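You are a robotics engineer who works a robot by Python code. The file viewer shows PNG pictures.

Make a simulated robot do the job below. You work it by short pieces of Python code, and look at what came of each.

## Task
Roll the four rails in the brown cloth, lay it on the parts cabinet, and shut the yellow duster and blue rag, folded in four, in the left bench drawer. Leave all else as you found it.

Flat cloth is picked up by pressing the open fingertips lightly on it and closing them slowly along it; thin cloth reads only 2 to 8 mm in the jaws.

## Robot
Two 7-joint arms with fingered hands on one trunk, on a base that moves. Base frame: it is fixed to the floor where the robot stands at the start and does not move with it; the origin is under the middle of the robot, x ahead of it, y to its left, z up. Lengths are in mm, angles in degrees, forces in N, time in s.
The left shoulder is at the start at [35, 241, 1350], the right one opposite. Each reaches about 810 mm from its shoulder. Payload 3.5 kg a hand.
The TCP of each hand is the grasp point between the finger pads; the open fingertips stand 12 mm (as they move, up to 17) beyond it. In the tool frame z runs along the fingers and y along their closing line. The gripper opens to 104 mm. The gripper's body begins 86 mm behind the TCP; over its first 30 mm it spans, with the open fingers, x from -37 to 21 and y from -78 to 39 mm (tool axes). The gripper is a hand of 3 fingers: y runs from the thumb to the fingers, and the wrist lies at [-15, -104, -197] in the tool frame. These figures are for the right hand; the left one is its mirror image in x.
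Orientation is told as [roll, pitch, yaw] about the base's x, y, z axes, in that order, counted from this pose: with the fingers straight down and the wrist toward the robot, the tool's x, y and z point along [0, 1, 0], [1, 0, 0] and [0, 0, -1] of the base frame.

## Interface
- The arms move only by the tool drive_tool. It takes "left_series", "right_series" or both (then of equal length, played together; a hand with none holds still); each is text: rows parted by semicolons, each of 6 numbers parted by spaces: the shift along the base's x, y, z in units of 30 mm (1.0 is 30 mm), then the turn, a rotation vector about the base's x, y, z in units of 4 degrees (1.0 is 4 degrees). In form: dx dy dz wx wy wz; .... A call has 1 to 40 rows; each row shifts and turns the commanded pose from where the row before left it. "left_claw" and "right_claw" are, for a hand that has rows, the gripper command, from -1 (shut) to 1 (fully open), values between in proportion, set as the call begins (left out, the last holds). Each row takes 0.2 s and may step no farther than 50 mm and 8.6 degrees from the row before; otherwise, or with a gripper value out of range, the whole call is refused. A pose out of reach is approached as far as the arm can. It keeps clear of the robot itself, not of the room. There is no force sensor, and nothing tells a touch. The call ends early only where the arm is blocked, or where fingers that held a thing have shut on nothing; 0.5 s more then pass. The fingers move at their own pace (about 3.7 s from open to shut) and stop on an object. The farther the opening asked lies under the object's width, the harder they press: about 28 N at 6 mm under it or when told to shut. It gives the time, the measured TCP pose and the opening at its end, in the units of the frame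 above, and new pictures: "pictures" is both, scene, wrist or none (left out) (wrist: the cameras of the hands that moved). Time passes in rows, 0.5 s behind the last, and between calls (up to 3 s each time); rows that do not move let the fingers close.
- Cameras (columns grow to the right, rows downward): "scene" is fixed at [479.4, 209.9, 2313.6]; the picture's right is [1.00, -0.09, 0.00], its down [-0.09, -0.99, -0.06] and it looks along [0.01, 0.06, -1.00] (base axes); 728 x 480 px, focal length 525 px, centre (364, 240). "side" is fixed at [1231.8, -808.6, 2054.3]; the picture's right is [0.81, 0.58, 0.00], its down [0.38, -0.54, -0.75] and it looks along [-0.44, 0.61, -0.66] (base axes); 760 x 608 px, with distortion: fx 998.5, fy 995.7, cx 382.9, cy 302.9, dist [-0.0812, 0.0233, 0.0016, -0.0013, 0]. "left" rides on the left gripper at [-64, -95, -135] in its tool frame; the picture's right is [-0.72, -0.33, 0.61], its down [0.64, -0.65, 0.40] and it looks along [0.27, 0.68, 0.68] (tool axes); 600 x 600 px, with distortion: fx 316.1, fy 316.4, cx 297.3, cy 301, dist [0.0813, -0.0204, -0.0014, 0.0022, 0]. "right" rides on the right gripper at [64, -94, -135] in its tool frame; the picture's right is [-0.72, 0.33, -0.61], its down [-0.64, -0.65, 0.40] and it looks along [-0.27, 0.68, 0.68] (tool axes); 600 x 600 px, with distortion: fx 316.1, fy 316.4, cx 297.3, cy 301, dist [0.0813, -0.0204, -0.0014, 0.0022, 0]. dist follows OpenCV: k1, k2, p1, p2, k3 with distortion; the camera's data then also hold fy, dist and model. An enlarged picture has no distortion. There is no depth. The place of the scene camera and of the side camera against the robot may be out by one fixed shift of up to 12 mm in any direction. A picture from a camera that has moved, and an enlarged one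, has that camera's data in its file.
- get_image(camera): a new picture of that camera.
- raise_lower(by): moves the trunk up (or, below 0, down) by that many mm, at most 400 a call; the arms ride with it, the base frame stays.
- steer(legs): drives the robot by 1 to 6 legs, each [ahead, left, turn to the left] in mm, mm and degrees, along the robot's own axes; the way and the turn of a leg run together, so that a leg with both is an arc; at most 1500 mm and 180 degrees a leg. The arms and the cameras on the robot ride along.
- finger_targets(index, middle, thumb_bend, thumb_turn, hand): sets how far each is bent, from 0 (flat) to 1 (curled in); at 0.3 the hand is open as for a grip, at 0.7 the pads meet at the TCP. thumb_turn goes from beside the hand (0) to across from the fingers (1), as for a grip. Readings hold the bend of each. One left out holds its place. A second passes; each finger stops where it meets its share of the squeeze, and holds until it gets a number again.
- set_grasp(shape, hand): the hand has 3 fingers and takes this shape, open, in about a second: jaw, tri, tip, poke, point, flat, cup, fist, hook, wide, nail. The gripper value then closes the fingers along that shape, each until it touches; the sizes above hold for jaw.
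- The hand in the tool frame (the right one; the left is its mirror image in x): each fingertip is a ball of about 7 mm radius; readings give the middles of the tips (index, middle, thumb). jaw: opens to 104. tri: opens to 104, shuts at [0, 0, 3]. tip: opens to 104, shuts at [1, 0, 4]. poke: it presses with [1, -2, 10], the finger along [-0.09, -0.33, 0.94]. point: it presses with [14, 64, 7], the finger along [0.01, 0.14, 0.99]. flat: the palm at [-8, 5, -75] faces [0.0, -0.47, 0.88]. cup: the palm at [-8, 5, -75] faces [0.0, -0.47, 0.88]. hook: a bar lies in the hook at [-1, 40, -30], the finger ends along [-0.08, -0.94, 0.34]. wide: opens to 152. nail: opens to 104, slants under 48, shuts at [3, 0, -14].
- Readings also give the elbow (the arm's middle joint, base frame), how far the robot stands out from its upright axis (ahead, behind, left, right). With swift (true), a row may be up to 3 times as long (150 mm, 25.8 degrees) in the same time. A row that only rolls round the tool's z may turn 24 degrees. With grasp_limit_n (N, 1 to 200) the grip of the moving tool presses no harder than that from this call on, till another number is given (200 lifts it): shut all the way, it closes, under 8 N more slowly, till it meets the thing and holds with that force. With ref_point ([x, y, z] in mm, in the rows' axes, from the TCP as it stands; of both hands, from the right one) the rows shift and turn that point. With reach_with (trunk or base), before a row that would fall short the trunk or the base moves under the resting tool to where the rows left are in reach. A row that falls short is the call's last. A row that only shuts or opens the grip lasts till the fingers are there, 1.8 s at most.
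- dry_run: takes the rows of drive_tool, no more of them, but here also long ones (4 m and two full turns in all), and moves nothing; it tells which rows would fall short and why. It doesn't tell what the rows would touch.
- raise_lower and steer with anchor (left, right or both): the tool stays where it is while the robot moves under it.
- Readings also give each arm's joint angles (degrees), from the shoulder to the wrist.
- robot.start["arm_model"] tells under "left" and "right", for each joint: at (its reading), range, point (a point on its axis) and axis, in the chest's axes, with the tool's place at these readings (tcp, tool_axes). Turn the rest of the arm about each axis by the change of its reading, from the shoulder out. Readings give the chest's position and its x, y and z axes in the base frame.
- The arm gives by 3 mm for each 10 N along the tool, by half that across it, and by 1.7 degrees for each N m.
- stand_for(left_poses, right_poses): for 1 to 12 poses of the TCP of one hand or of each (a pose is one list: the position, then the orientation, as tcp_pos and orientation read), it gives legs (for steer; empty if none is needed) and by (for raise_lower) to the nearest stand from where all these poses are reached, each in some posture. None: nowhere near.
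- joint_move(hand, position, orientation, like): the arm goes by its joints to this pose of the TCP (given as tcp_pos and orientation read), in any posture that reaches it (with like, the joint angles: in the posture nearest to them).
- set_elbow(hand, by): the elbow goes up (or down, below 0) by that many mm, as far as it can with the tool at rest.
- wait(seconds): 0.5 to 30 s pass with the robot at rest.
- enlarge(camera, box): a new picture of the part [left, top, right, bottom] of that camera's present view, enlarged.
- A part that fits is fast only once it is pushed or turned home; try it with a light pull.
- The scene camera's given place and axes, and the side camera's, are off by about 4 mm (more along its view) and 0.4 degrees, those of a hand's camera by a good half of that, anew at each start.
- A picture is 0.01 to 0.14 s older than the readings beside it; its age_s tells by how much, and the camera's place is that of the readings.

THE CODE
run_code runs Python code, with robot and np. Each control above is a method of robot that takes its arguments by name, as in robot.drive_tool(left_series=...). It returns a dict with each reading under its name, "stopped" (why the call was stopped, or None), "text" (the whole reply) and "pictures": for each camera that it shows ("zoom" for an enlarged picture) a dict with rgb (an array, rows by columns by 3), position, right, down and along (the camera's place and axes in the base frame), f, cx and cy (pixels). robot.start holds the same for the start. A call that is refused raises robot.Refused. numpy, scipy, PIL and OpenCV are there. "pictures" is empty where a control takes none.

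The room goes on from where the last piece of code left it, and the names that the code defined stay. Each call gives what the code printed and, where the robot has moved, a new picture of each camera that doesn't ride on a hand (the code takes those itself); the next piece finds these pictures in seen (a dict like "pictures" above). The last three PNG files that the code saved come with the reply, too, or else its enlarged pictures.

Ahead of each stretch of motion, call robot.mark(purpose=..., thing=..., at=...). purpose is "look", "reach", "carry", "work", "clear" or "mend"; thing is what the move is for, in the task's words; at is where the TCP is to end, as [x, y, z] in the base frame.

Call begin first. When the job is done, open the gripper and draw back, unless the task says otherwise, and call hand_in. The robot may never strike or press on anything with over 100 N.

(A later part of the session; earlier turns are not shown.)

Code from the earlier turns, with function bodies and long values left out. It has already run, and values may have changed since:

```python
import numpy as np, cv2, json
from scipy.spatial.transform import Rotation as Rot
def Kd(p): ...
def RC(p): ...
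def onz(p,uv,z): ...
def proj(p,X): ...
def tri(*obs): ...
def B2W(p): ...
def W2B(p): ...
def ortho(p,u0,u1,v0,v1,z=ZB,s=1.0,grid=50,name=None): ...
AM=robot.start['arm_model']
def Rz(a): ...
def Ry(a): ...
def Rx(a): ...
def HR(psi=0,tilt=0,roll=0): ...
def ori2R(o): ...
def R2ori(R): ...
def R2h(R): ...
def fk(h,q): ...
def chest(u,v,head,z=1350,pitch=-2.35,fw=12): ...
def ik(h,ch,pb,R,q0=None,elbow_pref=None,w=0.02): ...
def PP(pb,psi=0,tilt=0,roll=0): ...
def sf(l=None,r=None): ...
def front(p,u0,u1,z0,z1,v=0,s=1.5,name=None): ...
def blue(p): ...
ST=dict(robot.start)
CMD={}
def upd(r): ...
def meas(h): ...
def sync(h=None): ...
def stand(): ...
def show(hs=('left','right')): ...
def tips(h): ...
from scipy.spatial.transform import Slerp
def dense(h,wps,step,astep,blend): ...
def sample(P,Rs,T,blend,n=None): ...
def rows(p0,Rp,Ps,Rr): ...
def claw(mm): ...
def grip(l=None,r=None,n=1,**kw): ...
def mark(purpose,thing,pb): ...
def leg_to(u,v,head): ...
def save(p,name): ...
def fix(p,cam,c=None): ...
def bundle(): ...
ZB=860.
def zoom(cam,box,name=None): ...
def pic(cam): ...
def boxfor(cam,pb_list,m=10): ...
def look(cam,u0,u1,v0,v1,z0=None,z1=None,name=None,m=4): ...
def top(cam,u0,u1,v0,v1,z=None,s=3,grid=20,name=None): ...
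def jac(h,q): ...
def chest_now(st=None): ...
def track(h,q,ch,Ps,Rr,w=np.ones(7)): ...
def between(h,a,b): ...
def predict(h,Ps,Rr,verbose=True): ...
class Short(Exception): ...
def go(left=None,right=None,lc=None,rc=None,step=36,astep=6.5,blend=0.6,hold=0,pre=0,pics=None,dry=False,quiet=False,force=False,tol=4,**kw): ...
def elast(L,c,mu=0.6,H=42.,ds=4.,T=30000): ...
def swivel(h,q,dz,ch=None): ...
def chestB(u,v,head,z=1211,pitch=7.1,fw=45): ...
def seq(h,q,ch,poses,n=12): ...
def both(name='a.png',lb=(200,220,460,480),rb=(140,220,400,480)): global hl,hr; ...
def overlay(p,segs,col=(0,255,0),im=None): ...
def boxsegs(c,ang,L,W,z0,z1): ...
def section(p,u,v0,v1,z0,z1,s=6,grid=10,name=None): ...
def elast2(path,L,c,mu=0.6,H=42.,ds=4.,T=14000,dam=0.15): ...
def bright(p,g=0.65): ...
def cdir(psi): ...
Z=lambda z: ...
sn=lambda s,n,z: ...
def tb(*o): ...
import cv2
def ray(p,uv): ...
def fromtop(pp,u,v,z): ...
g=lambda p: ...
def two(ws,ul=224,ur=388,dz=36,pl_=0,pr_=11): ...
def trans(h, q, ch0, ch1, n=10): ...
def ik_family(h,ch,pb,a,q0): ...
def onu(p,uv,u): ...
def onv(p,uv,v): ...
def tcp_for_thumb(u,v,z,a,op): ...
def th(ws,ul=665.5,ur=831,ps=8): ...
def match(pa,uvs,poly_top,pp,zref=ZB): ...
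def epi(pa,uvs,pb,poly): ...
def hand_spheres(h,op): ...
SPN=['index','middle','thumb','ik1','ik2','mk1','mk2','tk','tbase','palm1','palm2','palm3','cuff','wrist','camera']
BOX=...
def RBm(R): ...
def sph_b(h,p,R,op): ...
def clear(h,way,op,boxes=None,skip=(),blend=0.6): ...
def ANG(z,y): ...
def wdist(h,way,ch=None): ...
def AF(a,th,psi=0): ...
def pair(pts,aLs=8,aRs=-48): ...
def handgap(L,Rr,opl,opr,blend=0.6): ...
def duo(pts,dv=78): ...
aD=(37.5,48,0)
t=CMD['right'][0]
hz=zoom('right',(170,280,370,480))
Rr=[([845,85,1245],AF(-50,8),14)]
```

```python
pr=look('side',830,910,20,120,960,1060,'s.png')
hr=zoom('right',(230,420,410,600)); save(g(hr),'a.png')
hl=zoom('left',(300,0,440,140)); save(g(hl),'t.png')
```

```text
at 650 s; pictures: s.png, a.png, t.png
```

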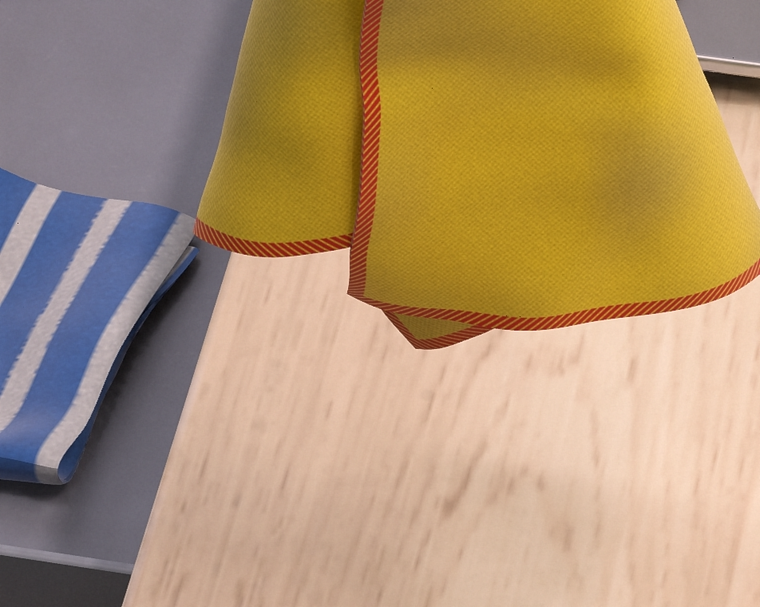

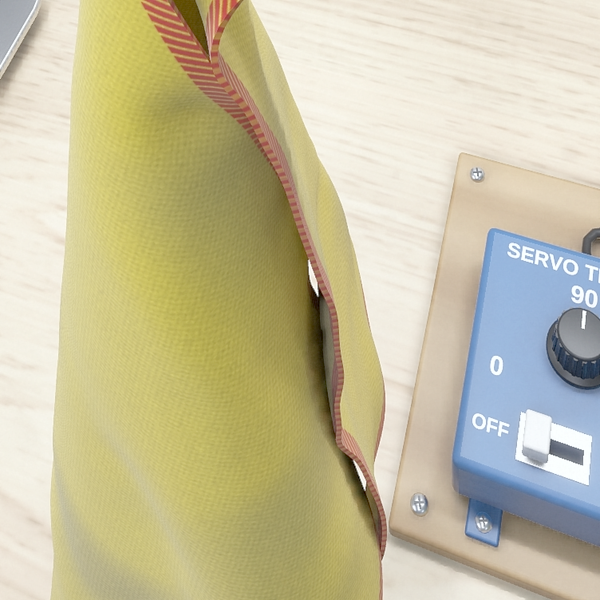

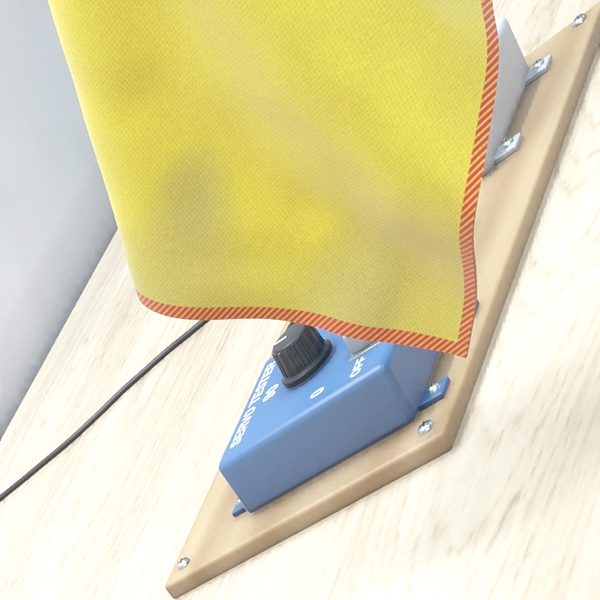

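```python
print('C',tb((pr,(348,294)),(hr,(383,557)))+[0,0,ZB], tri((pr,(348,294)),(hr,(383,557)))[1])
print('B',tb((pr,(418,349)),(hl,(468,357)))+[0,0,ZB], tri((pr,(418,349)),(hl,(468,357)))[1])
print('kink',tb((pr,(362,100)),(hr,(340,440)))+[0,0,ZB])
for z in (1000,1020,1040): print(z,W2B(onz(pr,(352,245),z)).round(),W2B(onz(pr,(275,257),z)).round(),W2B(onz(pr,(197,225),z)).round())
```

```text
C [ 875.    62.9 1018.7] [1.7, 1.7]
B [795.5  64.1 917.2] [0.0, 0.0]
kink [ 866.6   64.5 1078.4]
1000 [ 841.   55. 1000.] [ 849.   37. 1000.] [ 842.   14. 1000.]
1020 [ 860.   59. 1020.] [ 868.   41. 1020.] [ 861.   19. 1020.]
1040 [ 880.   63. 1040.] [ 888.   46. 1040.] [ 881.   24. 1040.]
at 650 s; pictures: none, as the robot has not moved
```

```python
ch=chest_now()
def ik(h,q0,pb,a,n=30):
    q=np.array(q0,float); rg=AM[h]['range']; AM[h]['range']=[[-400,400]]*7 if False else rg
    pt=ch[1].T@(B2W(np.array(pb,float))-ch[0]); Rt=ch[1].T@HR(*a)
    for it in range(300):
        p,R,J,ps=jac(h,q); e=np.r_[pt-p,Rot.from_matrix(Rt@R.T).as_rotvec()*300]
        if np.linalg.norm(e)<0.05: break
        dq=np.degrees(J.T@np.linalg.solve(J@J.T+100*np.eye(6),e)); q+=dq*min(1,4/np.abs(dq).max())
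    return q,W2B(ch[0]+ch[1]@jac(h,q)[3][3]),np.linalg.norm(e)
def family(h,q0,pb,a,steps=(-60,-40,-20,0,20,40,60)):
    q,e,er=ik(h,q0,pb,a)
    for s in steps:
        qq=q.copy()
        if s:
            n0=None
            for k in range(abs(s)):
                J=jac(h,qq)[2]; n=np.linalg.svd(J)[2][-1]
                if n0 is None: n*=np.sign(n[2])*np.sign(s)
                elif n@n0<0: n=-n
                n0=n; qq=ik(h,qq+n*1.0,pb,a)[0]
        print(h,s,qq.round(),W2B(ch[0]+ch[1]@jac(h,qq)[3][3]).round())
def AG(sl,ps):
    s,p=np.radians([sl,ps]); return ANG((np.cos(s)*np.cos(p),np.cos(s)*np.sin(p),np.sin(s)),(-np.sin(p),np.cos(p),0))
qg=[61.8,17.1,-66.3,110.8,0.7,-50.7,135.9]
for sl,ps_ in ((45,20),(45,-5),(45,45)):
    print(sl,ps_); family('left',qg,[844,65,1085],AG(sl,ps_),(-30,0,30,60))
qr=np.array(ST['right_joint angles'])
seq('right',qr,ch,[('turn',[835,95,1295],AF(-50,8,-30)),('turn',[835,95,1295],AF(-50,8,-65)),('spread',[864,45,1150],(-100,-10,20)),('spread',[864,45,1150],(-130,-10,10)),('dip',[864,-40,1085],(-130,-10,10)),('lay',[864,125,975],(-105,-15,5)),('fold',[862,10,888],(-125,-45,0))])
```

```text
45 20
left -30 [ 22. -40. -14.  68. -32.  31. 119.] [ 630. -326.  943.]
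left 0 [ 20. -48.  -2.  68. -55.  37. 131.] [ 657. -336.  968.]
left 30 [ 22. -58.  15.  68. -74.  47. 138.] [ 683. -338. 1002.]
left 60 [ 30. -66.  36.  68. -89.  56. 140.] [ 701. -331. 1038.]
45 -5
left -30 [ 41. -13. -43.  67.   5.  27. 130.] [ 516. -233.  924.]
left 0 [ 37. -18. -34.  67. -18.  27. 145.] [ 538. -251.  920.]
left 30 [ 33. -24. -23.  67. -41.  31. 159.] [ 564. -269.  922.]
left 60 [ 30. -32. -10.  67. -63.  39. 169.] [ 598. -286.  934.]
45 45
left -30 [ 55. -22. -78.  53. -86. -78. 224.] [ 571. -206.  976.]
left 0 [  45.  -25.  -61.   53. -107.  -68.  225.] [ 584. -238.  956.]
left 30 [  37.  -31.  -46.   53. -128.  -60.  230.] [ 604. -269.  949.]
left 60 [  31.  -38.  -31.   53. -150.  -54.  238.] [ 628. -296.  954.]
right turn q [ 147.7   50.4 -104.4  107.4   77.   -58.5  111. ] elbow [1127.7 -251.3 1313.9] min u 1128 wrist [ 914.5  -88.9 1394.6] err 0.0
right turn q [ 153.    30.5 -109.5  105.1   71.   -89.3  146.6] elbow [1042.6 -229.4 1374. ] min u 1043 wrist [ 794.6 -101.2 1394.6] err 0.0
right spread q [ 141.2   24.2 -111.5   92.9  101.8 -107.7  165.6] elbow [1011.5 -179.2 1342.1] min u 1011 wrist [ 779.3  -23.  1345.6] err 0.0
right spread q [ 144.8    9.8 -131.4   68.6  128.8 -109.8  171.7] elbow [ 942.6 -175.  1360. ] min u 943 wrist [ 779.    52.1 1356.9] err 0.1
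right dip q [ 159.3    7.4 -147.    96.6  143.9  -88.9  171.8] elbow [ 935.8 -228.2 1407.8] min u 926 wrist [ 782.8  -18.  1304.1] err 14.0
right lay q [ 129.2    5.8 -146.4   65.4  126.2  -78.8  144. ] elbow [ 926.8 -126.4 1288.3] min u 927 wrist [ 806.9  106.9 1190.6] err 9.6
right fold q [ 132.3   36.1 -147.   108.7  114.   -42.4  172. ] elbow [1077.3 -173.6 1276.5] min u 939 wrist [ 919.7  -18.9 1104.6] err 11.6
at 650 s; pictures: none, as the robot has not moved
```

```python
import time, inspect
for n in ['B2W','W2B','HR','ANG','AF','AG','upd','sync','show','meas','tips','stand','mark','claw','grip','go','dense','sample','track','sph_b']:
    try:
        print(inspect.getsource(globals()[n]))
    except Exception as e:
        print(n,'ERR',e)
print(SPN); print(BOX); print(AM['left']['range'],AM['right']['range'])
show()
```

```text
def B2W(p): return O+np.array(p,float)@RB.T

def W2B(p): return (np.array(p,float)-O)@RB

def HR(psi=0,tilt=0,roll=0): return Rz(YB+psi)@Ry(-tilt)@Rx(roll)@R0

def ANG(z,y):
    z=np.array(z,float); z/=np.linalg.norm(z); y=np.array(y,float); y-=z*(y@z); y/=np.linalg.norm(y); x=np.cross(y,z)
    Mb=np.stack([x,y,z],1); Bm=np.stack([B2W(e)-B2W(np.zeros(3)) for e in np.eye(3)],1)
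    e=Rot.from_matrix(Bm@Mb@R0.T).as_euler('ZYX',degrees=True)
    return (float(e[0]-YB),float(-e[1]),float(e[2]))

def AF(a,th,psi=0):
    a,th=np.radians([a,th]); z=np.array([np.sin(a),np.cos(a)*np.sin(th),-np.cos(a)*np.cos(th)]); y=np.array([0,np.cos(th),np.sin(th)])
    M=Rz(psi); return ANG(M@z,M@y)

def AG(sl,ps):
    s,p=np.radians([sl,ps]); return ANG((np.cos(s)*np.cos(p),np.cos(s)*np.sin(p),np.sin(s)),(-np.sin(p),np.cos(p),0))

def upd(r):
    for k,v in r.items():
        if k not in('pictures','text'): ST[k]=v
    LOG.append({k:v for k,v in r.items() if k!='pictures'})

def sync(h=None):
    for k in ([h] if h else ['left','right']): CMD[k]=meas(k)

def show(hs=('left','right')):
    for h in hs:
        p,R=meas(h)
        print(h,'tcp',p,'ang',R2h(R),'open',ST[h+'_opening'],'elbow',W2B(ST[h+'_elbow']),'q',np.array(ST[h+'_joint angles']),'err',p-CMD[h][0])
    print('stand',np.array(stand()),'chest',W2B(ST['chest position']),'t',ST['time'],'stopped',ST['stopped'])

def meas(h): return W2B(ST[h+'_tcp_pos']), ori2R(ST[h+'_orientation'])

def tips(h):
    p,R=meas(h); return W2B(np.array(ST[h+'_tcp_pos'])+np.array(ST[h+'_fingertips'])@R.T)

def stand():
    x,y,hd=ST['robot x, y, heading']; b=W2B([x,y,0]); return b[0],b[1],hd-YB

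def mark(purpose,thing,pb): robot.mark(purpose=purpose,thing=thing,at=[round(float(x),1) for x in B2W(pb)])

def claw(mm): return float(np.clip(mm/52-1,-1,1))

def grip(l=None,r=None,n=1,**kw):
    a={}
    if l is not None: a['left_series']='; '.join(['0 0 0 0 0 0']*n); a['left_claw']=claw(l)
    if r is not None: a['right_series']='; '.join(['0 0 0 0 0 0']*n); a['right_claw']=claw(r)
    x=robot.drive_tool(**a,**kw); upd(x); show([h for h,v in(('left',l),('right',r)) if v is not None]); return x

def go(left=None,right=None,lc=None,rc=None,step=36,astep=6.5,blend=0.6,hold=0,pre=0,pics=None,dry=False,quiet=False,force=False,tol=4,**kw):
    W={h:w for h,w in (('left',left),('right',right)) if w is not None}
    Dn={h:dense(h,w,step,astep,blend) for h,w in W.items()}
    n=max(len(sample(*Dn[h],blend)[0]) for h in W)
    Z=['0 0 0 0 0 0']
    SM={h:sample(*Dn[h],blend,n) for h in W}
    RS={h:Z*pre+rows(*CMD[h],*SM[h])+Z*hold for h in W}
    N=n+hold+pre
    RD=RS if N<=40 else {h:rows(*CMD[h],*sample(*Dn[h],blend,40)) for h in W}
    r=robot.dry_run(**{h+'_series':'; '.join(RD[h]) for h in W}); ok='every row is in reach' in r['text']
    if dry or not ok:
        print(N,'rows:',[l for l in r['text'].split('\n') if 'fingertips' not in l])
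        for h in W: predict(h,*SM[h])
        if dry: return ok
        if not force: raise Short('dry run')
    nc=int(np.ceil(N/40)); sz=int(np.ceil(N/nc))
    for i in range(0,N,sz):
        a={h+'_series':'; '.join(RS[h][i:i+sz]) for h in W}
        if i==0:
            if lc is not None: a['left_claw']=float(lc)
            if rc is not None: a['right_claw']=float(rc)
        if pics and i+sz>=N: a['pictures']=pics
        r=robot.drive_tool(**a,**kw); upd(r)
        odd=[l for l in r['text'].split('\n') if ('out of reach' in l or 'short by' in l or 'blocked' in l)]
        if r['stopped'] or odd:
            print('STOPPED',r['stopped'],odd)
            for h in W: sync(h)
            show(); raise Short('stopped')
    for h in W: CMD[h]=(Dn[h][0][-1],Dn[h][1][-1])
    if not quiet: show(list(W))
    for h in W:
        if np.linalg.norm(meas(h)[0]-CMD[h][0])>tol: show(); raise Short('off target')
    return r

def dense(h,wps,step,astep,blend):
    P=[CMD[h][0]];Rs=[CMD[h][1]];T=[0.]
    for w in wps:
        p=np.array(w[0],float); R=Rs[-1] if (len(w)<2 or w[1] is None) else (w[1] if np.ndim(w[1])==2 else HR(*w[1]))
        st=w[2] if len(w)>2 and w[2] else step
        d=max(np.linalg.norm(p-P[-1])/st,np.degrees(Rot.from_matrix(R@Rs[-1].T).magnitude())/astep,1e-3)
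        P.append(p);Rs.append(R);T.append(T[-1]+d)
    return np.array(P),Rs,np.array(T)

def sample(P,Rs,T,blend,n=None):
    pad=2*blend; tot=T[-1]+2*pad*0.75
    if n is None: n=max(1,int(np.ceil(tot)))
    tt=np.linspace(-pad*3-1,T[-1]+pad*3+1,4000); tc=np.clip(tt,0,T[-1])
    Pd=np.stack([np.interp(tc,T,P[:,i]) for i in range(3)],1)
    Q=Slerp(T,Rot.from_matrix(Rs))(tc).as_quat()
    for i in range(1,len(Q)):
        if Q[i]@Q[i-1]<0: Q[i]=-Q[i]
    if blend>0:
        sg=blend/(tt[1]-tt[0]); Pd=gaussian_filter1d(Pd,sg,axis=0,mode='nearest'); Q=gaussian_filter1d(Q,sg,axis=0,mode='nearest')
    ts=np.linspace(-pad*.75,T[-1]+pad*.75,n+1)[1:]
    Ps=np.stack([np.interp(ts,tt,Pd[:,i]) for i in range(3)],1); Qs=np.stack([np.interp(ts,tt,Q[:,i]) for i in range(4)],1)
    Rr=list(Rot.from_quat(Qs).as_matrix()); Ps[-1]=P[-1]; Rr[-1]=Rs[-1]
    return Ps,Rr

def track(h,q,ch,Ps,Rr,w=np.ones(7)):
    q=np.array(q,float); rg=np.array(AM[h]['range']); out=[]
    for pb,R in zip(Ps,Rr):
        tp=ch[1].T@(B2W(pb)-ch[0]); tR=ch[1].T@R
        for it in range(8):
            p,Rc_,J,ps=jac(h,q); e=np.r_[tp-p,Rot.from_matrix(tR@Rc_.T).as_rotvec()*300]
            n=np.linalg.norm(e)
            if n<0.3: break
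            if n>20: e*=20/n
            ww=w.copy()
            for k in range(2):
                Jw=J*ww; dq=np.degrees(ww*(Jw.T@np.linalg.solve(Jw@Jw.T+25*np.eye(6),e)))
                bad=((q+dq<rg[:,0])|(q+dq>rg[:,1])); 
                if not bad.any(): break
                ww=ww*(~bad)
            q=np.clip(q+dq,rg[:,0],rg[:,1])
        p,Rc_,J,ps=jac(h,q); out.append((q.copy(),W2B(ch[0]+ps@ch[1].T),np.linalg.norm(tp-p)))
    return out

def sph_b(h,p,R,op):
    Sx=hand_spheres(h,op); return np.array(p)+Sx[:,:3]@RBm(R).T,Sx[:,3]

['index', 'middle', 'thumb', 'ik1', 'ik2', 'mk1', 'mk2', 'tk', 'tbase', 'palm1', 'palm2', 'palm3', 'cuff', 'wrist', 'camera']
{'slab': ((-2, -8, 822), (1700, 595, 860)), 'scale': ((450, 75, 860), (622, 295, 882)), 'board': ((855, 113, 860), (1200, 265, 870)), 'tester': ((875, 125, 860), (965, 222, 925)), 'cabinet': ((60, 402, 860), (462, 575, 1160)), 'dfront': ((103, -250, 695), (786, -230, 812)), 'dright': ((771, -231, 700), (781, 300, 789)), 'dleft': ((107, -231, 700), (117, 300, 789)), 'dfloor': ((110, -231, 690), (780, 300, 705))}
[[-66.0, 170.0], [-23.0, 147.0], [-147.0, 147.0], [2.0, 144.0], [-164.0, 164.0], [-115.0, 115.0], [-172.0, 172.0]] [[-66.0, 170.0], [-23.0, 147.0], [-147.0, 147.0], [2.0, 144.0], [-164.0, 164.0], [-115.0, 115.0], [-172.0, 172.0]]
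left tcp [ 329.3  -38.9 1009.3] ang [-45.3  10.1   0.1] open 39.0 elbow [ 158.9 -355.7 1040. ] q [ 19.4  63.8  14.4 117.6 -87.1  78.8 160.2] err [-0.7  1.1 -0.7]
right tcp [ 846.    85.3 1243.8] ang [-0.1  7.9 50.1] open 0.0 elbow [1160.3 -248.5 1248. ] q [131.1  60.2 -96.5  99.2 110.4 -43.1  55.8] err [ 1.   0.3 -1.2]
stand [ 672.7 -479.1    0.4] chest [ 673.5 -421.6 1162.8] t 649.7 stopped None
at 650 s; pictures: none, as the robot has not moved
```

```python
ps=look('side',740,960,-20,160,900,1280,name='a.png')
pt=look('scene',740,960,-20,160,900,1280,name='b.png')
hl=pic('left'); hr=pic('right'); save(np.hstack([hl['rgb'],hr['rgb']]),'c.png')
print(W2B(ps['position']),W2B(pt['position']),W2B(hl['position']),W2B(hr['position']))
```

```text
[1877.1  271.1 2061.1] [ 637.4    3.6 2319.4] [ 292.3 -169.8 1125.7] [ 907.3  -28.  1366.6]
at 650 s; pictures: a.png, b.png, c.png
```

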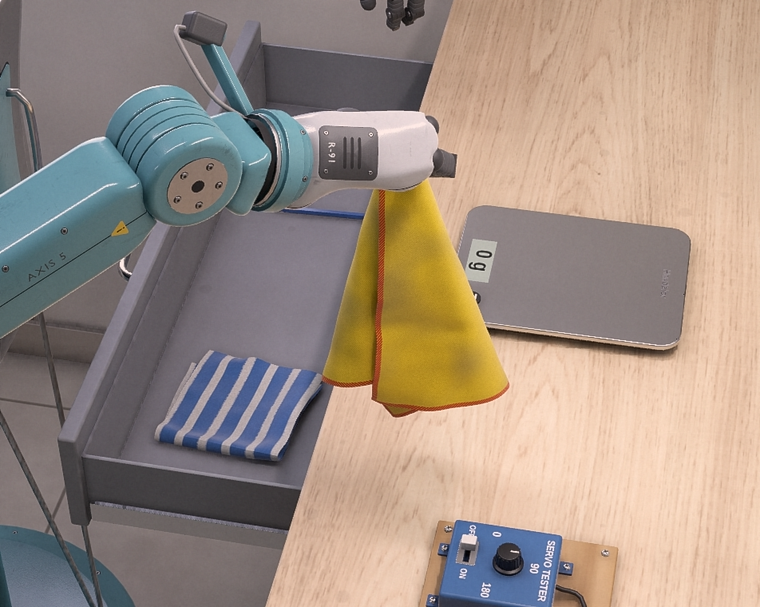

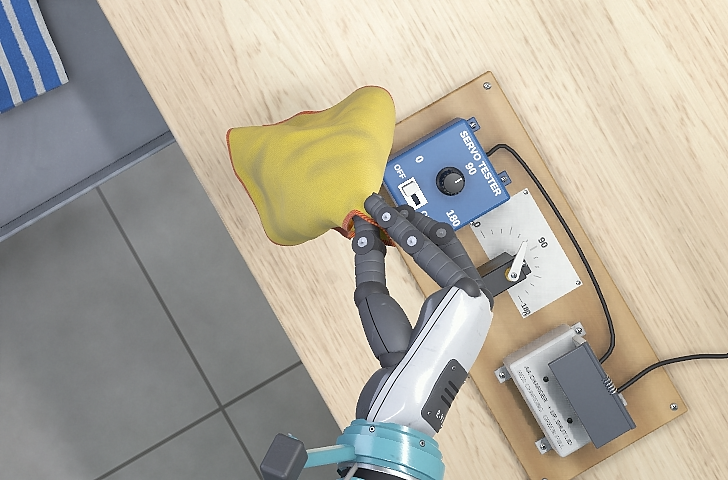

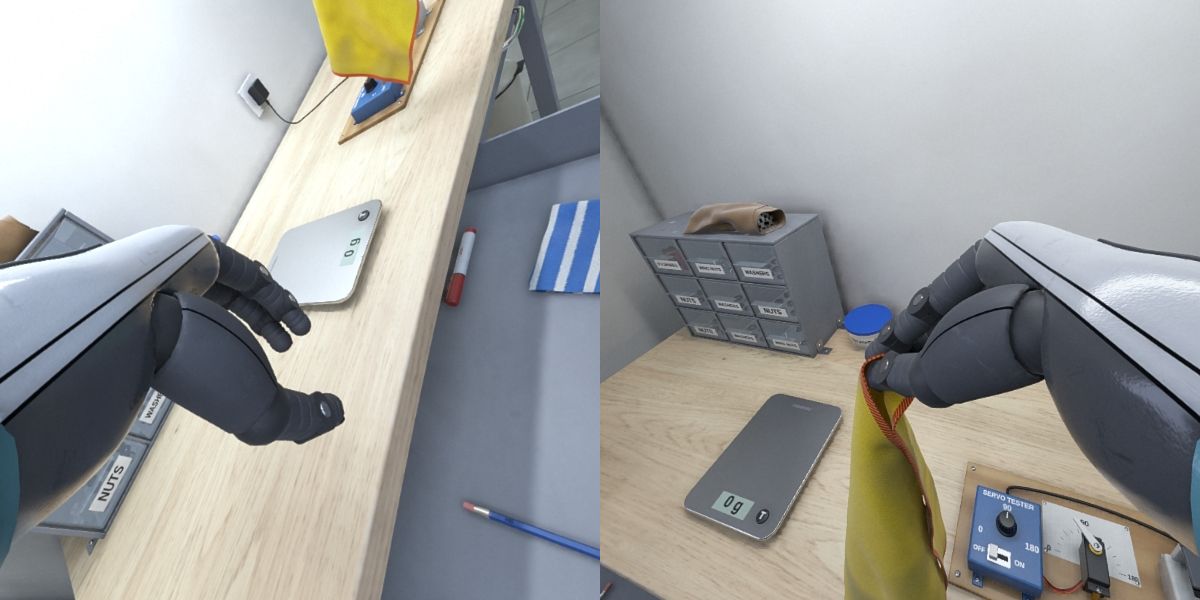

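```python
import scipy.sparse as sp, scipy.sparse.linalg as spl
from scipy.spatial import cKDTree
import os; print(os.cpu_count())
try:
    import numba; print('numba',numba.__version__)
except Exception as e: print('no numba')
try:
    import matplotlib; print('mpl')
except Exception as e: print('no mpl')
zr=zoom('right',(230,330,370,470)); zr2=zoom('right',(200,380,420,600))
save(np.hstack([g(zr),g(zr2)]),'a.png')
zl=zoom('left',(300,0,460,160)); save(g(zl),'b.png')
print(tips('right')); print(ST['right_fingertips'])
```

```text
2
no numba
no mpl
[[ 838.3   86.6 1245.8]
 [ 849.5   88.7 1232.5]
 [ 842.6   78.3 1240.8]]
[[6.3, 1.6, 4.7], [-11.2, 1.9, 4.8], [0.6, -7.3, 3.9]]
at 650 s; pictures: a.png, b.png
```

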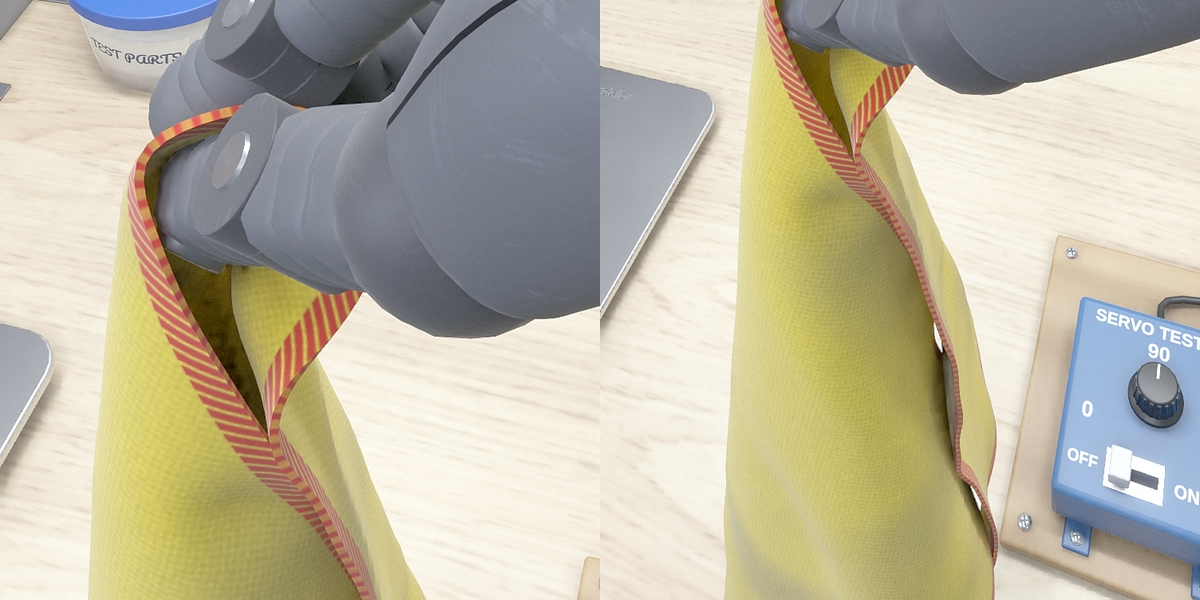

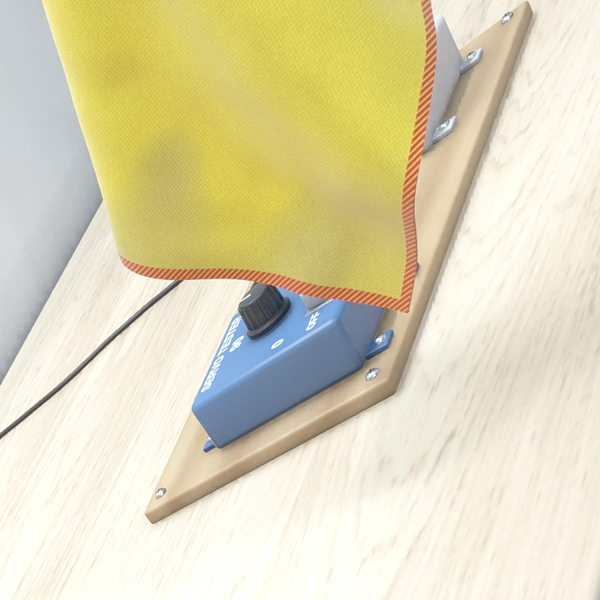

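```python
class Cloth:
    def __init__(s,N=19,L=246.,lb=22.,ks=3e4,kd=3e3):
        s.N=N; s.L=L; h=s.h=L/(N-1); idx=s.idx=np.arange(N*N).reshape(N,N)
        s.X=np.stack(np.meshgrid(np.arange(N)*h,np.arange(N)*h,indexing='ij'),-1).reshape(-1,2)
        w=np.ones((N,N)); w[[0,-1]]*=.5; w[:,[0,-1]]*=.5; s.m=w.ravel()*h*h     # weight per node (unit: weight of 1 mm2)
        E=[np.c_[idx[:-1].ravel(),idx[1:].ravel()],np.c_[idx[:,:-1].ravel(),idx[:,1:].ravel()],np.c_[idx[:-1,:-1].ravel(),idx[1:,1:].ravel()],np.c_[idx[1:,:-1].ravel(),idx[:-1,1:].ravel()]]
        s.E=np.vstack(E); s.k=np.r_[np.full(len(E[0])+len(E[1]),ks),np.full(len(E[2])+len(E[3]),kd)]
        s.l0=np.linalg.norm(s.X[s.E[:,0]]-s.X[s.E[:,1]],axis=1)
        def M(cols,co):
            n=len(cols[0]); return sp.csr_matrix((np.concatenate([np.full(n,c) for c in co]),(np.tile(np.arange(n),len(co)),np.concatenate(cols))),shape=(n,N*N))
        Dx=M([idx[:-2].ravel(),idx[1:-1].ravel(),idx[2:].ravel()],[1,-2,1]); Dy=M([idx[:,:-2].ravel(),idx[:,1:-1].ravel(),idx[:,2:].ravel()],[1,-2,1])
        Dxy=M([idx[:-1,:-1].ravel(),idx[1:,1:].ravel(),idx[1:,:-1].ravel(),idx[:-1,1:].ravel()],[1,1,-1,-1])
        s.Q0=(Dx.T@Dx+Dy.T@Dy+2*Dxy.T@Dxy)/h**2; s.setlb(lb)
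        s.rc=0.
    def setlb(s,lb): s.Q=s.Q0*lb**3; s.Q3=sp.kron(s.Q,sp.eye(3)).tocsr()
    def springs(s,x):
        E,k,l0=s.E,s.k,s.l0
        if s.rc>0:
            pr=cKDTree(x).query_pairs(s.rc,output_type='ndarray')
            if len(pr):
                pr=pr[np.linalg.norm(s.X[pr[:,0]]-s.X[pr[:,1]],axis=1)>2.1*s.h]
                E=np.vstack([E,pr]); k=np.r_[k,np.full(len(pr),400.)]; l0=np.r_[l0,np.full(len(pr),s.rc)]
        return E,k,l0
    def en(s,x,pins,x0,damp):
        E,k,l0=s.springs(x); l=np.linalg.norm(x[E[:,0]]-x[E[:,1]],axis=1)
        e=.5*(k*(l-l0)**2).sum()+.5*(x*(s.Q@x)).sum()+s.m@x[:,2]+.5*damp*(s.m*((x-x0)**2).sum(1)).sum()
        i,p=pins; return e+.5*1e5*((x[i]-p)**2).sum()
    def step(s,pins,damp=0.02,it=4):
        x0=s.x.copy(); x=s.x; n=len(x); i,p=pins
        for _ in range(it):
            E,k,l0=s.springs(x); d=x[E[:,0]]-x[E[:,1]]; l=np.linalg.norm(d,axis=1); u=d/l[:,None]; f=(k*(l-l0))[:,None]*u
            G=s.Q@x+damp*s.m[:,None]*(x-x0); G[:,2]+=s.m; np.add.at(G,E[:,0],f); np.add.at(G,E[:,1],-f); G[i]+=1e5*(x[i]-p)
            uu=u[:,:,None]*u[:,None,:]; K=k[:,None,None]*(uu+np.maximum(0,1-l0/l)[:,None,None]*(np.eye(3)-uu))
            a=E[:,0,None]*3+np.arange(3); b=E[:,1,None]*3+np.arange(3); r=[];c=[];v=[]
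            for A_,B_,sg in((a,a,1),(b,b,1),(a,b,-1),(b,a,-1)):
                r.append(np.repeat(A_,3,1).ravel()); c.append(np.tile(B_,(1,3)).ravel()); v.append(sg*K.ravel())
            dg=damp*s.m.copy(); dg[i]+=1e5
            H=sp.csr_matrix((np.concatenate(v),(np.concatenate(r),np.concatenate(c))),shape=(3*n,3*n))+s.Q3+sp.diags(np.repeat(dg,3))
            Hc=H.tocoo(); bw=3*(2*s.N+1); up=(Hc.col>=Hc.row)&(Hc.col-Hc.row<=bw)
            ab=np.zeros((bw+1,3*n)); ab[bw+Hc.row[up]-Hc.col[up],Hc.col[up]]=Hc.data[up]
            dx=-sla.solveh_banded(ab,G.ravel(),check_finite=False).reshape(n,3)
            e0=s.en(x,pins,x0,damp); t=min(1,6/np.abs(dx).max())
            while t>1e-3 and s.en(x+t*dx,pins,x0,damp)>e0: t*=.5
            x=x+t*dx
        s.x=x; return np.abs(x-x0).max()
import scipy.linalg as sla
def cpins(c,pb,ang,beta=0,vee=0.35,depth=14):
    # corner D = node 0; i-axis -> A, j-axis -> C ; diagonal along tool z turned by beta toward tool +x
    Rb=RBm(HR(*ang)) if np.ndim(ang)==1 else RBm(ang)
    i=np.array([c.idx[0,0],c.idx[1,0],c.idx[0,1],c.idx[1,1]])
    X=c.X[i]; dd=(X[:,0]+X[:,1])/2**.5; ww=(X[:,0]-X[:,1])/2**.5
    loc=np.stack([ww*np.cos(vee),-np.abs(ww)*np.sin(vee),dd-depth],1)
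    b=np.radians(beta); Mb=np.array([[np.cos(b),0,np.sin(b)],[0,1,0],[-np.sin(b),0,np.cos(b)]])
    return i,np.array(pb)+(loc@Mb.T+[0,0,4])@Rb.T
def cinit(c,pb,wrap=300,az0=270):
    r=np.linalg.norm(c.X,axis=1); ph=np.arctan2(c.X[:,1],c.X[:,0])-np.pi/4    # + toward C
    k=wrap/90.; sa=1/k; az=np.radians(az0+180)-ph*k
    c.x=np.array(pb)+np.stack([r*sa*np.cos(az),r*sa*np.sin(az),-r*np.sqrt(1-sa*sa)],1)
def crel(c,pins,n=60,damp=0.004):
    for k in range(n):
        d=c.step(pins,damp,3)
        if d<0.03: break
    return k,d
def ccorn(c): return {k:c.x[i].round().tolist() for k,i in(('A',c.idx[-1,0]),('B',c.idx[-1,-1]),('C',c.idx[0,-1]))}
def cdraw(c,p,im=None):
    im=np.ascontiguousarray(p['rgb']).copy() if im is None else im; q=proj(p,B2W(c.x))
    for line,col in((c.idx[:,0],(255,0,0)),(c.idx[-1],(255,0,255)),(c.idx[:,-1],(0,160,255)),(c.idx[0],(0,0,255))):
        cv2.polylines(im,[q[line].round().astype(np.int32)],False,col,1,cv2.LINE_AA)
    return im
def cviews(c,ctr,s=1.0,W=260,Hh=380):
    out=[]
    for ax,ay,az,hh in(((0,1),(1,1),(2,1),W),((0,1),(2,1),(1,-1),Hh)):
        im=np.full((int(hh*s),int(W*s),3),255,np.uint8); d=c.x-ctr
        px=(d[:,ax[0]]*ax[1]+W/2)*s; py=((W/2 if hh==W else 25)-d[:,ay[0]]*ay[1])*s; dz=d[:,az[0]]*az[1]; q=np.c_[px,py]
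        Qd=np.stack([c.idx[:-1,:-1].ravel(),c.idx[1:,:-1].ravel(),c.idx[1:,1:].ravel(),c.idx[:-1,1:].ravel()],1)
        sgn=-1 if hh==W else 1
        for qd in Qd[np.argsort(sgn*dz[Qd].mean(1))]:
            nn=np.cross(d[qd[2]]-d[qd[0]],d[qd[3]]-d[qd[1]]); nn/=np.linalg.norm(nn); f=nn[az[0]]*az[1]*sgn; sh=.55+.45*abs(f)
            cv2.fillConvexPoly(im,q[qd].round().astype(np.int32),tuple(int(x*sh) for x in((250,220,40) if f>0 else (150,230,150))))
        for line,col in((c.idx[:,0],(255,0,0)),(c.idx[-1],(255,0,255)),(c.idx[:,-1],(0,160,255)),(c.idx[0],(0,0,255))):
            cv2.polylines(im,[q[line].round().astype(np.int32)],False,col,1,cv2.LINE_AA)
        out.append(im)
    return np.vstack(out)
P0=np.array([846,85.3,1243.8]); print(RBm(HR(*AF(-50,8))).round(2))
t0=time.time(); ims=[]; CS={}
for lb in(14,20,28,38):
    c=Cloth(19,lb=lb,ks=2e4,kd=2e3); cinit(c,P0,330,300); pins=cpins(c,P0,AF(-50,8)); print(lb,crel(c,pins,120),ccorn(c),time.time()-t0); ims.append(cviews(c,P0)); CS[lb]=c
save(np.hstack(ims),'a.png')
```

```text
[[-0.6 -0.  -0.8]
 [-0.1  1.   0.1]
 [ 0.8  0.1 -0.6]]
14 (91, np.float64(0.02967834847845552)) {'A': [857.0, 134.0, 1029.0], 'B': [803.0, 64.0, 901.0], 'C': [879.0, 50.0, 1012.0]} 0.959209680557251
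20 (74, np.float64(0.028498807822060712)) {'A': [908.0, 123.0, 1036.0], 'B': [792.0, 63.0, 901.0], 'C': [914.0, 75.0, 1018.0]} 1.7012834548950195
28 (56, np.float64(0.028608531395875048)) {'A': [944.0, 46.0, 1047.0], 'B': [785.0, 71.0, 901.0], 'C': [935.0, 119.0, 1027.0]} 2.262479305267334
38 (44, np.float64(0.029782463045194163)) {'A': [879.0, -65.0, 1072.0], 'B': [800.0, 78.0, 900.0], 'C': [945.0, 178.0, 1049.0]} 2.7605292797088623
at 650 s; pictures: a.png
```

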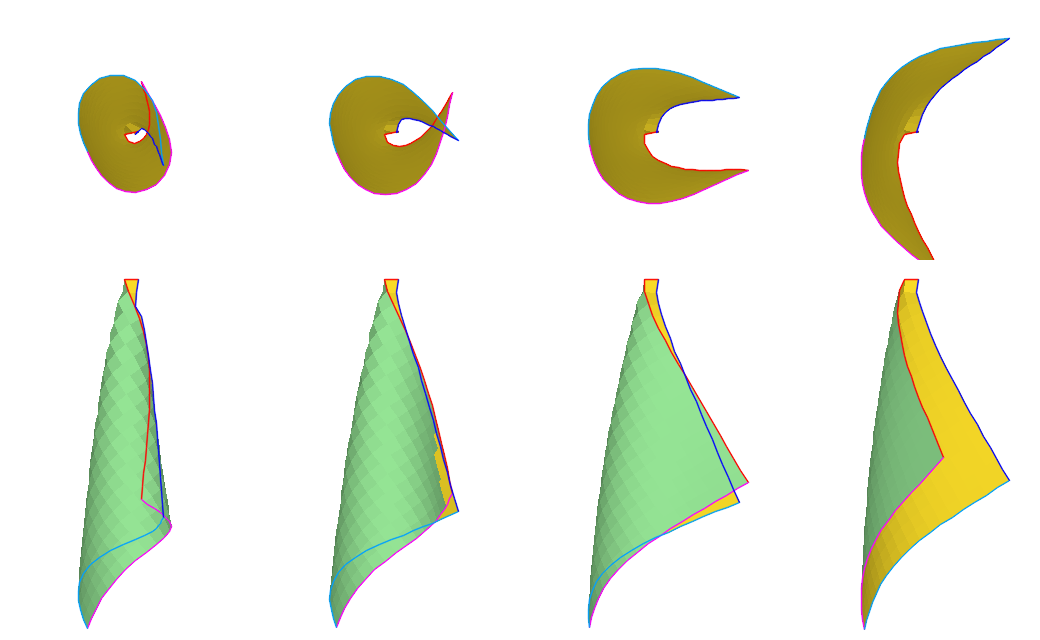

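```python
import copy
def cpath(c,way,n=10,rel=4,**kw):
    for (p0,a0),(p1,a1) in zip(way[:-1],way[1:]):
        Rs=Slerp([0,1],Rot.from_matrix([HR(*a0),HR(*a1)])); m=max(n,int(np.degrees(Rot.from_matrix(HR(*a1)@HR(*a0).T).magnitude())/5))
        for t in np.linspace(0,1,m+1)[1:]:
            pins=cpins(c,np.array(p0)*(1-t)+np.array(p1)*t,Rs(t).as_matrix(),**kw); crel(c,pins,rel,0.002)
    crel(c,pins,150,0.002)
def mk(lb=16,ks=4e4,kd=1.5e3,rc=0,**kw):
    c=Cloth(19,lb=lb,ks=ks,kd=kd); cinit(c,P0,330,300); pins=cpins(c,P0,AF(-50,8),**kw); crel(c,pins,200,0.002); return c
c0=mk(); print(ccorn(c0))
save(np.hstack([cdraw(c0,ps)[:480],cdraw(c0,pt)]),'b.png')
ims=[]
for a,th in((0,8),(40,8),(-50,-30),(-50,-60),(0,-30),(0,-60),(0,-90),(40,-40)):
    c=copy.deepcopy(c0); cpath(c,[(P0,AF(-50,8)),(P0,AF(a,th))]); print(a,th,ccorn(c)); ims.append(cviews(c,P0,0.8))
save(np.hstack(ims),'a.png')
```

```text
{'A': [871.0, 138.0, 1033.0], 'B': [800.0, 65.0, 899.0], 'C': [889.0, 53.0, 1015.0]}
0 8 {'A': [884.0, 28.0, 1025.0], 'B': [846.0, 126.0, 895.0], 'C': [809.0, 27.0, 1025.0]}
40 8 {'A': [825.0, 33.0, 1013.0], 'B': [896.0, 85.0, 898.0], 'C': [800.0, 118.0, 1032.0]}
-50 -30 {'A': [777.0, 71.0, 1034.0], 'B': [879.0, 64.0, 901.0], 'C': [863.0, 131.0, 1014.0]}
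-50 -60 {'A': [770.0, 79.0, 1032.0], 'B': [876.0, 58.0, 902.0], 'C': [862.0, 128.0, 1018.0]}
0 -30 {'A': [878.0, 21.0, 1030.0], 'B': [846.0, 122.0, 897.0], 'C': [815.0, 21.0, 1030.0]}
0 -60 {'A': [872.0, 15.0, 1035.0], 'B': [846.0, 120.0, 900.0], 'C': [821.0, 14.0, 1035.0]}
code259:14: UserWarning: Gimbal lock detected. Setting third angle to zero since it is not possible to uniquely determine all angles.
  c=copy.deepcopy(c0); cpath(c,[(P0,AF(-50,8)),(P0,AF(a,th))]); print(a,th,ccorn(c)); ims.append(cviews(c,P0,0.8))
0 -90 {'A': [865.0, 6.0, 1039.0], 'B': [846.0, 120.0, 903.0], 'C': [827.0, 6.0, 1039.0]}
40 -40 {'A': [893.0, 7.0, 1030.0], 'B': [851.0, 128.0, 901.0], 'C': [825.0, 30.0, 1036.0]}
at 650 s; pictures: b.png, a.png
```

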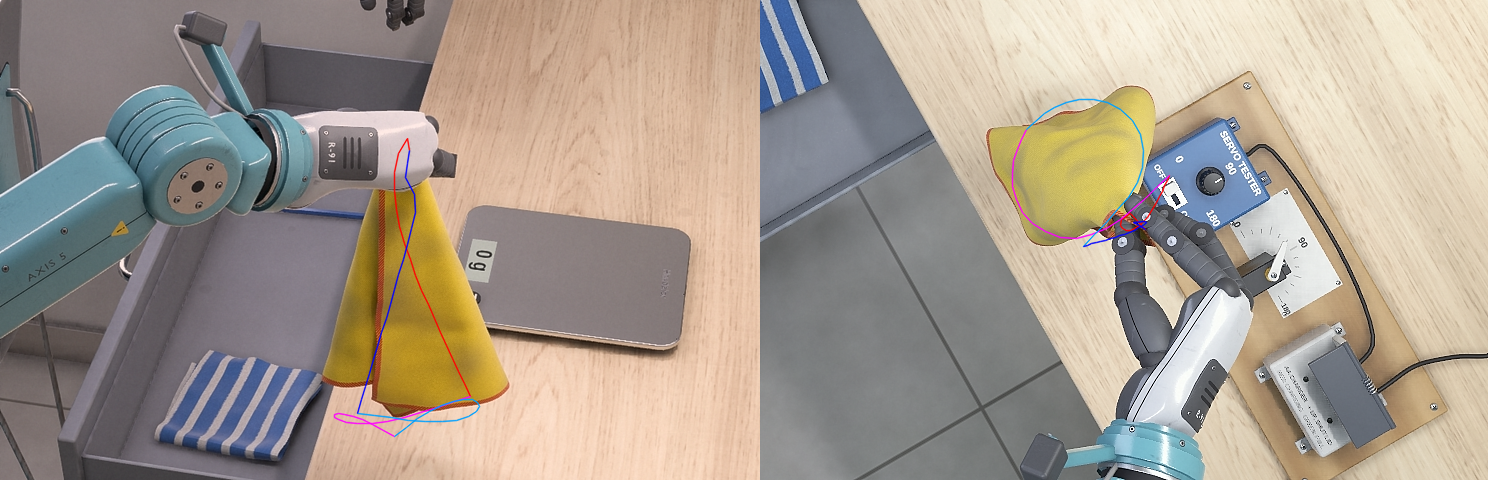

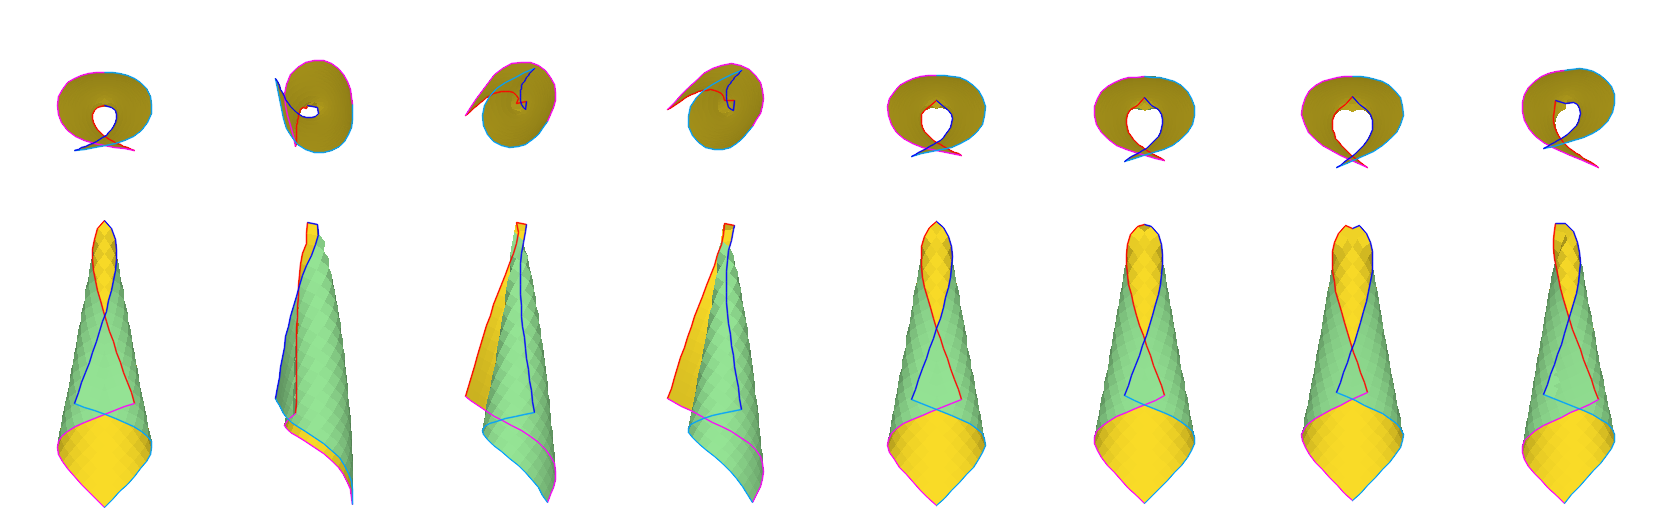

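```python
class Cloth2(Cloth):
    def setup(s,t=2.5,kc=300.):
        I=s.idx; a,b,c_,d=I[:-1,:-1].ravel(),I[1:,:-1].ravel(),I[1:,1:].ravel(),I[:-1,1:].ravel()
        s.T=np.vstack([np.c_[a,b,c_],np.c_[a,c_,d]]); s.TX=s.X[s.T].mean(1); s.t=t; s.kc=kc; s.balls=np.zeros((0,4)); s.side={}
    def contacts(s,x):
        cen=x[s.T].mean(1); pr=cKDTree(x).sparse_distance_matrix(cKDTree(cen),s.h*1.15,output_type='ndarray'); i,j=pr['i'],pr['j']
        ok=np.linalg.norm(s.X[i]-s.TX[j],axis=1)>2.3*s.h; i,j=i[ok],j[ok]
        if not len(i): s.side={}; return None
        T=s.T[j]; e1=x[T[:,1]]-x[T[:,0]]; e2=x[T[:,2]]-x[T[:,0]]; n=np.cross(e1,e2); A2=np.linalg.norm(n,axis=1); n/=A2[:,None]; r=x[i]-x[T[:,0]]
        b1=(np.cross(r,e2)*n).sum(1)/A2; b2=(np.cross(e1,r)*n).sum(1)/A2; b0=1-b1-b2; d=(r*n).sum(1); bm=np.minimum(b0,np.minimum(b1,b2))
        ok=bm>-0.12; i,T,n,d,bm=i[ok],T[ok],n[ok],d[ok],bm[ok]; Bc=np.c_[b0,b1,b2][ok]; j=j[ok]
        sg=np.sign(d); new={}
        for k in range(len(i)):
            o=s.side.get(i[k])
            if o is not None and abs(d[k])<6 and np.linalg.norm(o[1]-s.TX[j[k]])<2*s.h: sg[k]=o[0]
            if i[k] not in new or abs(d[k])<new[i[k]][2]: new[i[k]]=(sg[k],s.TX[j[k]],abs(d[k]))
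        s.side=new; ok=sg*d<s.t+3
        if not ok.any(): return None
        i,T,n,Bc,sg=i[ok],T[ok],n[ok],Bc[ok],sg[ok]; n=n*sg[:,None]; m=len(i)
        nodes=np.c_[i,T]; w=np.c_[np.ones(m),-Bc]
        return sp.csr_matrix(((w[:,:,None]*n[:,None,:]).ravel(),(np.repeat(np.arange(m),12),(nodes[:,:,None]*3+np.arange(3)).ravel())),shape=(m,3*len(x)))
    def step(s,pins,damp=0.02,it=4):
        x0=s.x.copy(); x=s.x; n=len(x); i,p=pins; E,k,l0=s.E,s.k,s.l0
        a=E[:,0,None]*3+np.arange(3); b=E[:,1,None]*3+np.arange(3)
        r=np.concatenate([np.repeat(A_,3,1).ravel() for A_ in(a,b,a,b)]); c=np.concatenate([np.tile(B_,(1,3)).ravel() for B_ in(a,b,b,a)])
        for _ in range(it):
            J=s.contacts(x)
            d=x[E[:,0]]-x[E[:,1]]; l=np.linalg.norm(d,axis=1); u=d/l[:,None]; f=(k*(l-l0))[:,None]*u
            G=s.Q@x+damp*s.m[:,None]*(x-x0); G[:,2]+=s.m; np.add.at(G,E[:,0],f); np.add.at(G,E[:,1],-f); G[i]+=1e5*(x[i]-p)
            uu=u[:,:,None]*u[:,None,:]; K=(k[:,None,None]*(uu+np.maximum(0,1-l0/l)[:,None,None]*(np.eye(3)-uu))).ravel()
            dg=damp*s.m.copy(); dg[i]+=1e5
            H=sp.csr_matrix((np.r_[K,K,-K,-K],(r,c)),shape=(3*n,3*n))+s.Q3+sp.diags(np.repeat(dg,3)); G=G.ravel()
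            ec=lambda y:0
            if J is not None:
                pen=np.minimum(0,J@x.ravel()-s.t); G=G+s.kc*(J.T@pen); Ja=J[pen<0]; H=H+s.kc*(Ja.T@Ja)
                ec=lambda y:.5*s.kc*(np.minimum(0,J@y.ravel()-s.t)**2).sum()
            dx=-spl.splu(H.tocsc(),permc_spec='MMD_AT_PLUS_A',diag_pivot_thresh=0,options=dict(SymmetricMode=True)).solve(G).reshape(n,3)
            e0=s.en(x,pins,x0,damp)+ec(x); t=min(1,2.5/np.abs(dx).max())
            while t>1e-3 and s.en(x+t*dx,pins,x0,damp)+ec(x+t*dx)>e0: t*=.5
            x=x+t*dx
        s.x=x; return np.abs(x-x0).max()
def cinit2(c,pb,wrap=400,az0=340):
    r=np.linalg.norm(c.X,axis=1); ph=np.arctan2(c.X[:,1],c.X[:,0])-np.pi/4
    k=wrap/90.; sa=1/k*(1+0.28*ph); az=np.radians(az0+180)-ph*k
    c.x=np.array(pb)+np.stack([r*sa*np.cos(az),r*sa*np.sin(az),-r*np.sqrt(1-sa*sa)],1)
def mk2(lb=16,ks=4e4,kd=1.5e3,N=19,**kw):
    c=Cloth2(N,lb=lb,ks=ks,kd=kd); c.setup(); cinit2(c,P0); pins=cpins(c,P0,AF(-50,8),**kw); crel(c,pins,70,0.002); return c
t0=time.time(); ims=[]; ov=[]; CS={}
for key in((16,4e4,1.5e3),(12,4e4,1.5e3),(9,4e4,1.5e3),(12,4e4,200),(9,4e4,4e4)):
    c=mk2(*key); CS[key]=c; print(key,ccorn(c),round(time.time()-t0,1)); ims.append(cviews(c,P0,1.0)); ov.append(np.vstack([cdraw(c,ps)[130:450,280:540],cdraw(c,pt)[60:290,200:460]]))
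save(np.hstack(ims),'a.png'); save(np.hstack(ov),'b.png')
```

```text
(16, 40000.0, 1500.0) {'A': [847.0, 127.0, 1029.0], 'B': [802.0, 64.0, 899.0], 'C': [893.0, 59.0, 1015.0]} 2.3
(12, 40000.0, 1500.0) {'A': [831.0, 125.0, 1029.0], 'B': [806.0, 65.0, 899.0], 'C': [884.0, 49.0, 1014.0]} 4.7
(9, 40000.0, 1500.0) {'A': [819.0, 115.0, 1028.0], 'B': [807.0, 64.0, 899.0], 'C': [877.0, 46.0, 1013.0]} 6.9
(12, 40000.0, 200) {'A': [819.0, 103.0, 1024.0], 'B': [814.0, 88.0, 860.0], 'C': [823.0, 46.0, 1013.0]} 9.0
(9, 40000.0, 40000.0) {'A': [836.0, 112.0, 1038.0], 'B': [827.0, 43.0, 914.0], 'C': [886.0, 99.0, 1011.0]} 11.0
at 650 s; pictures: a.png, b.png
```

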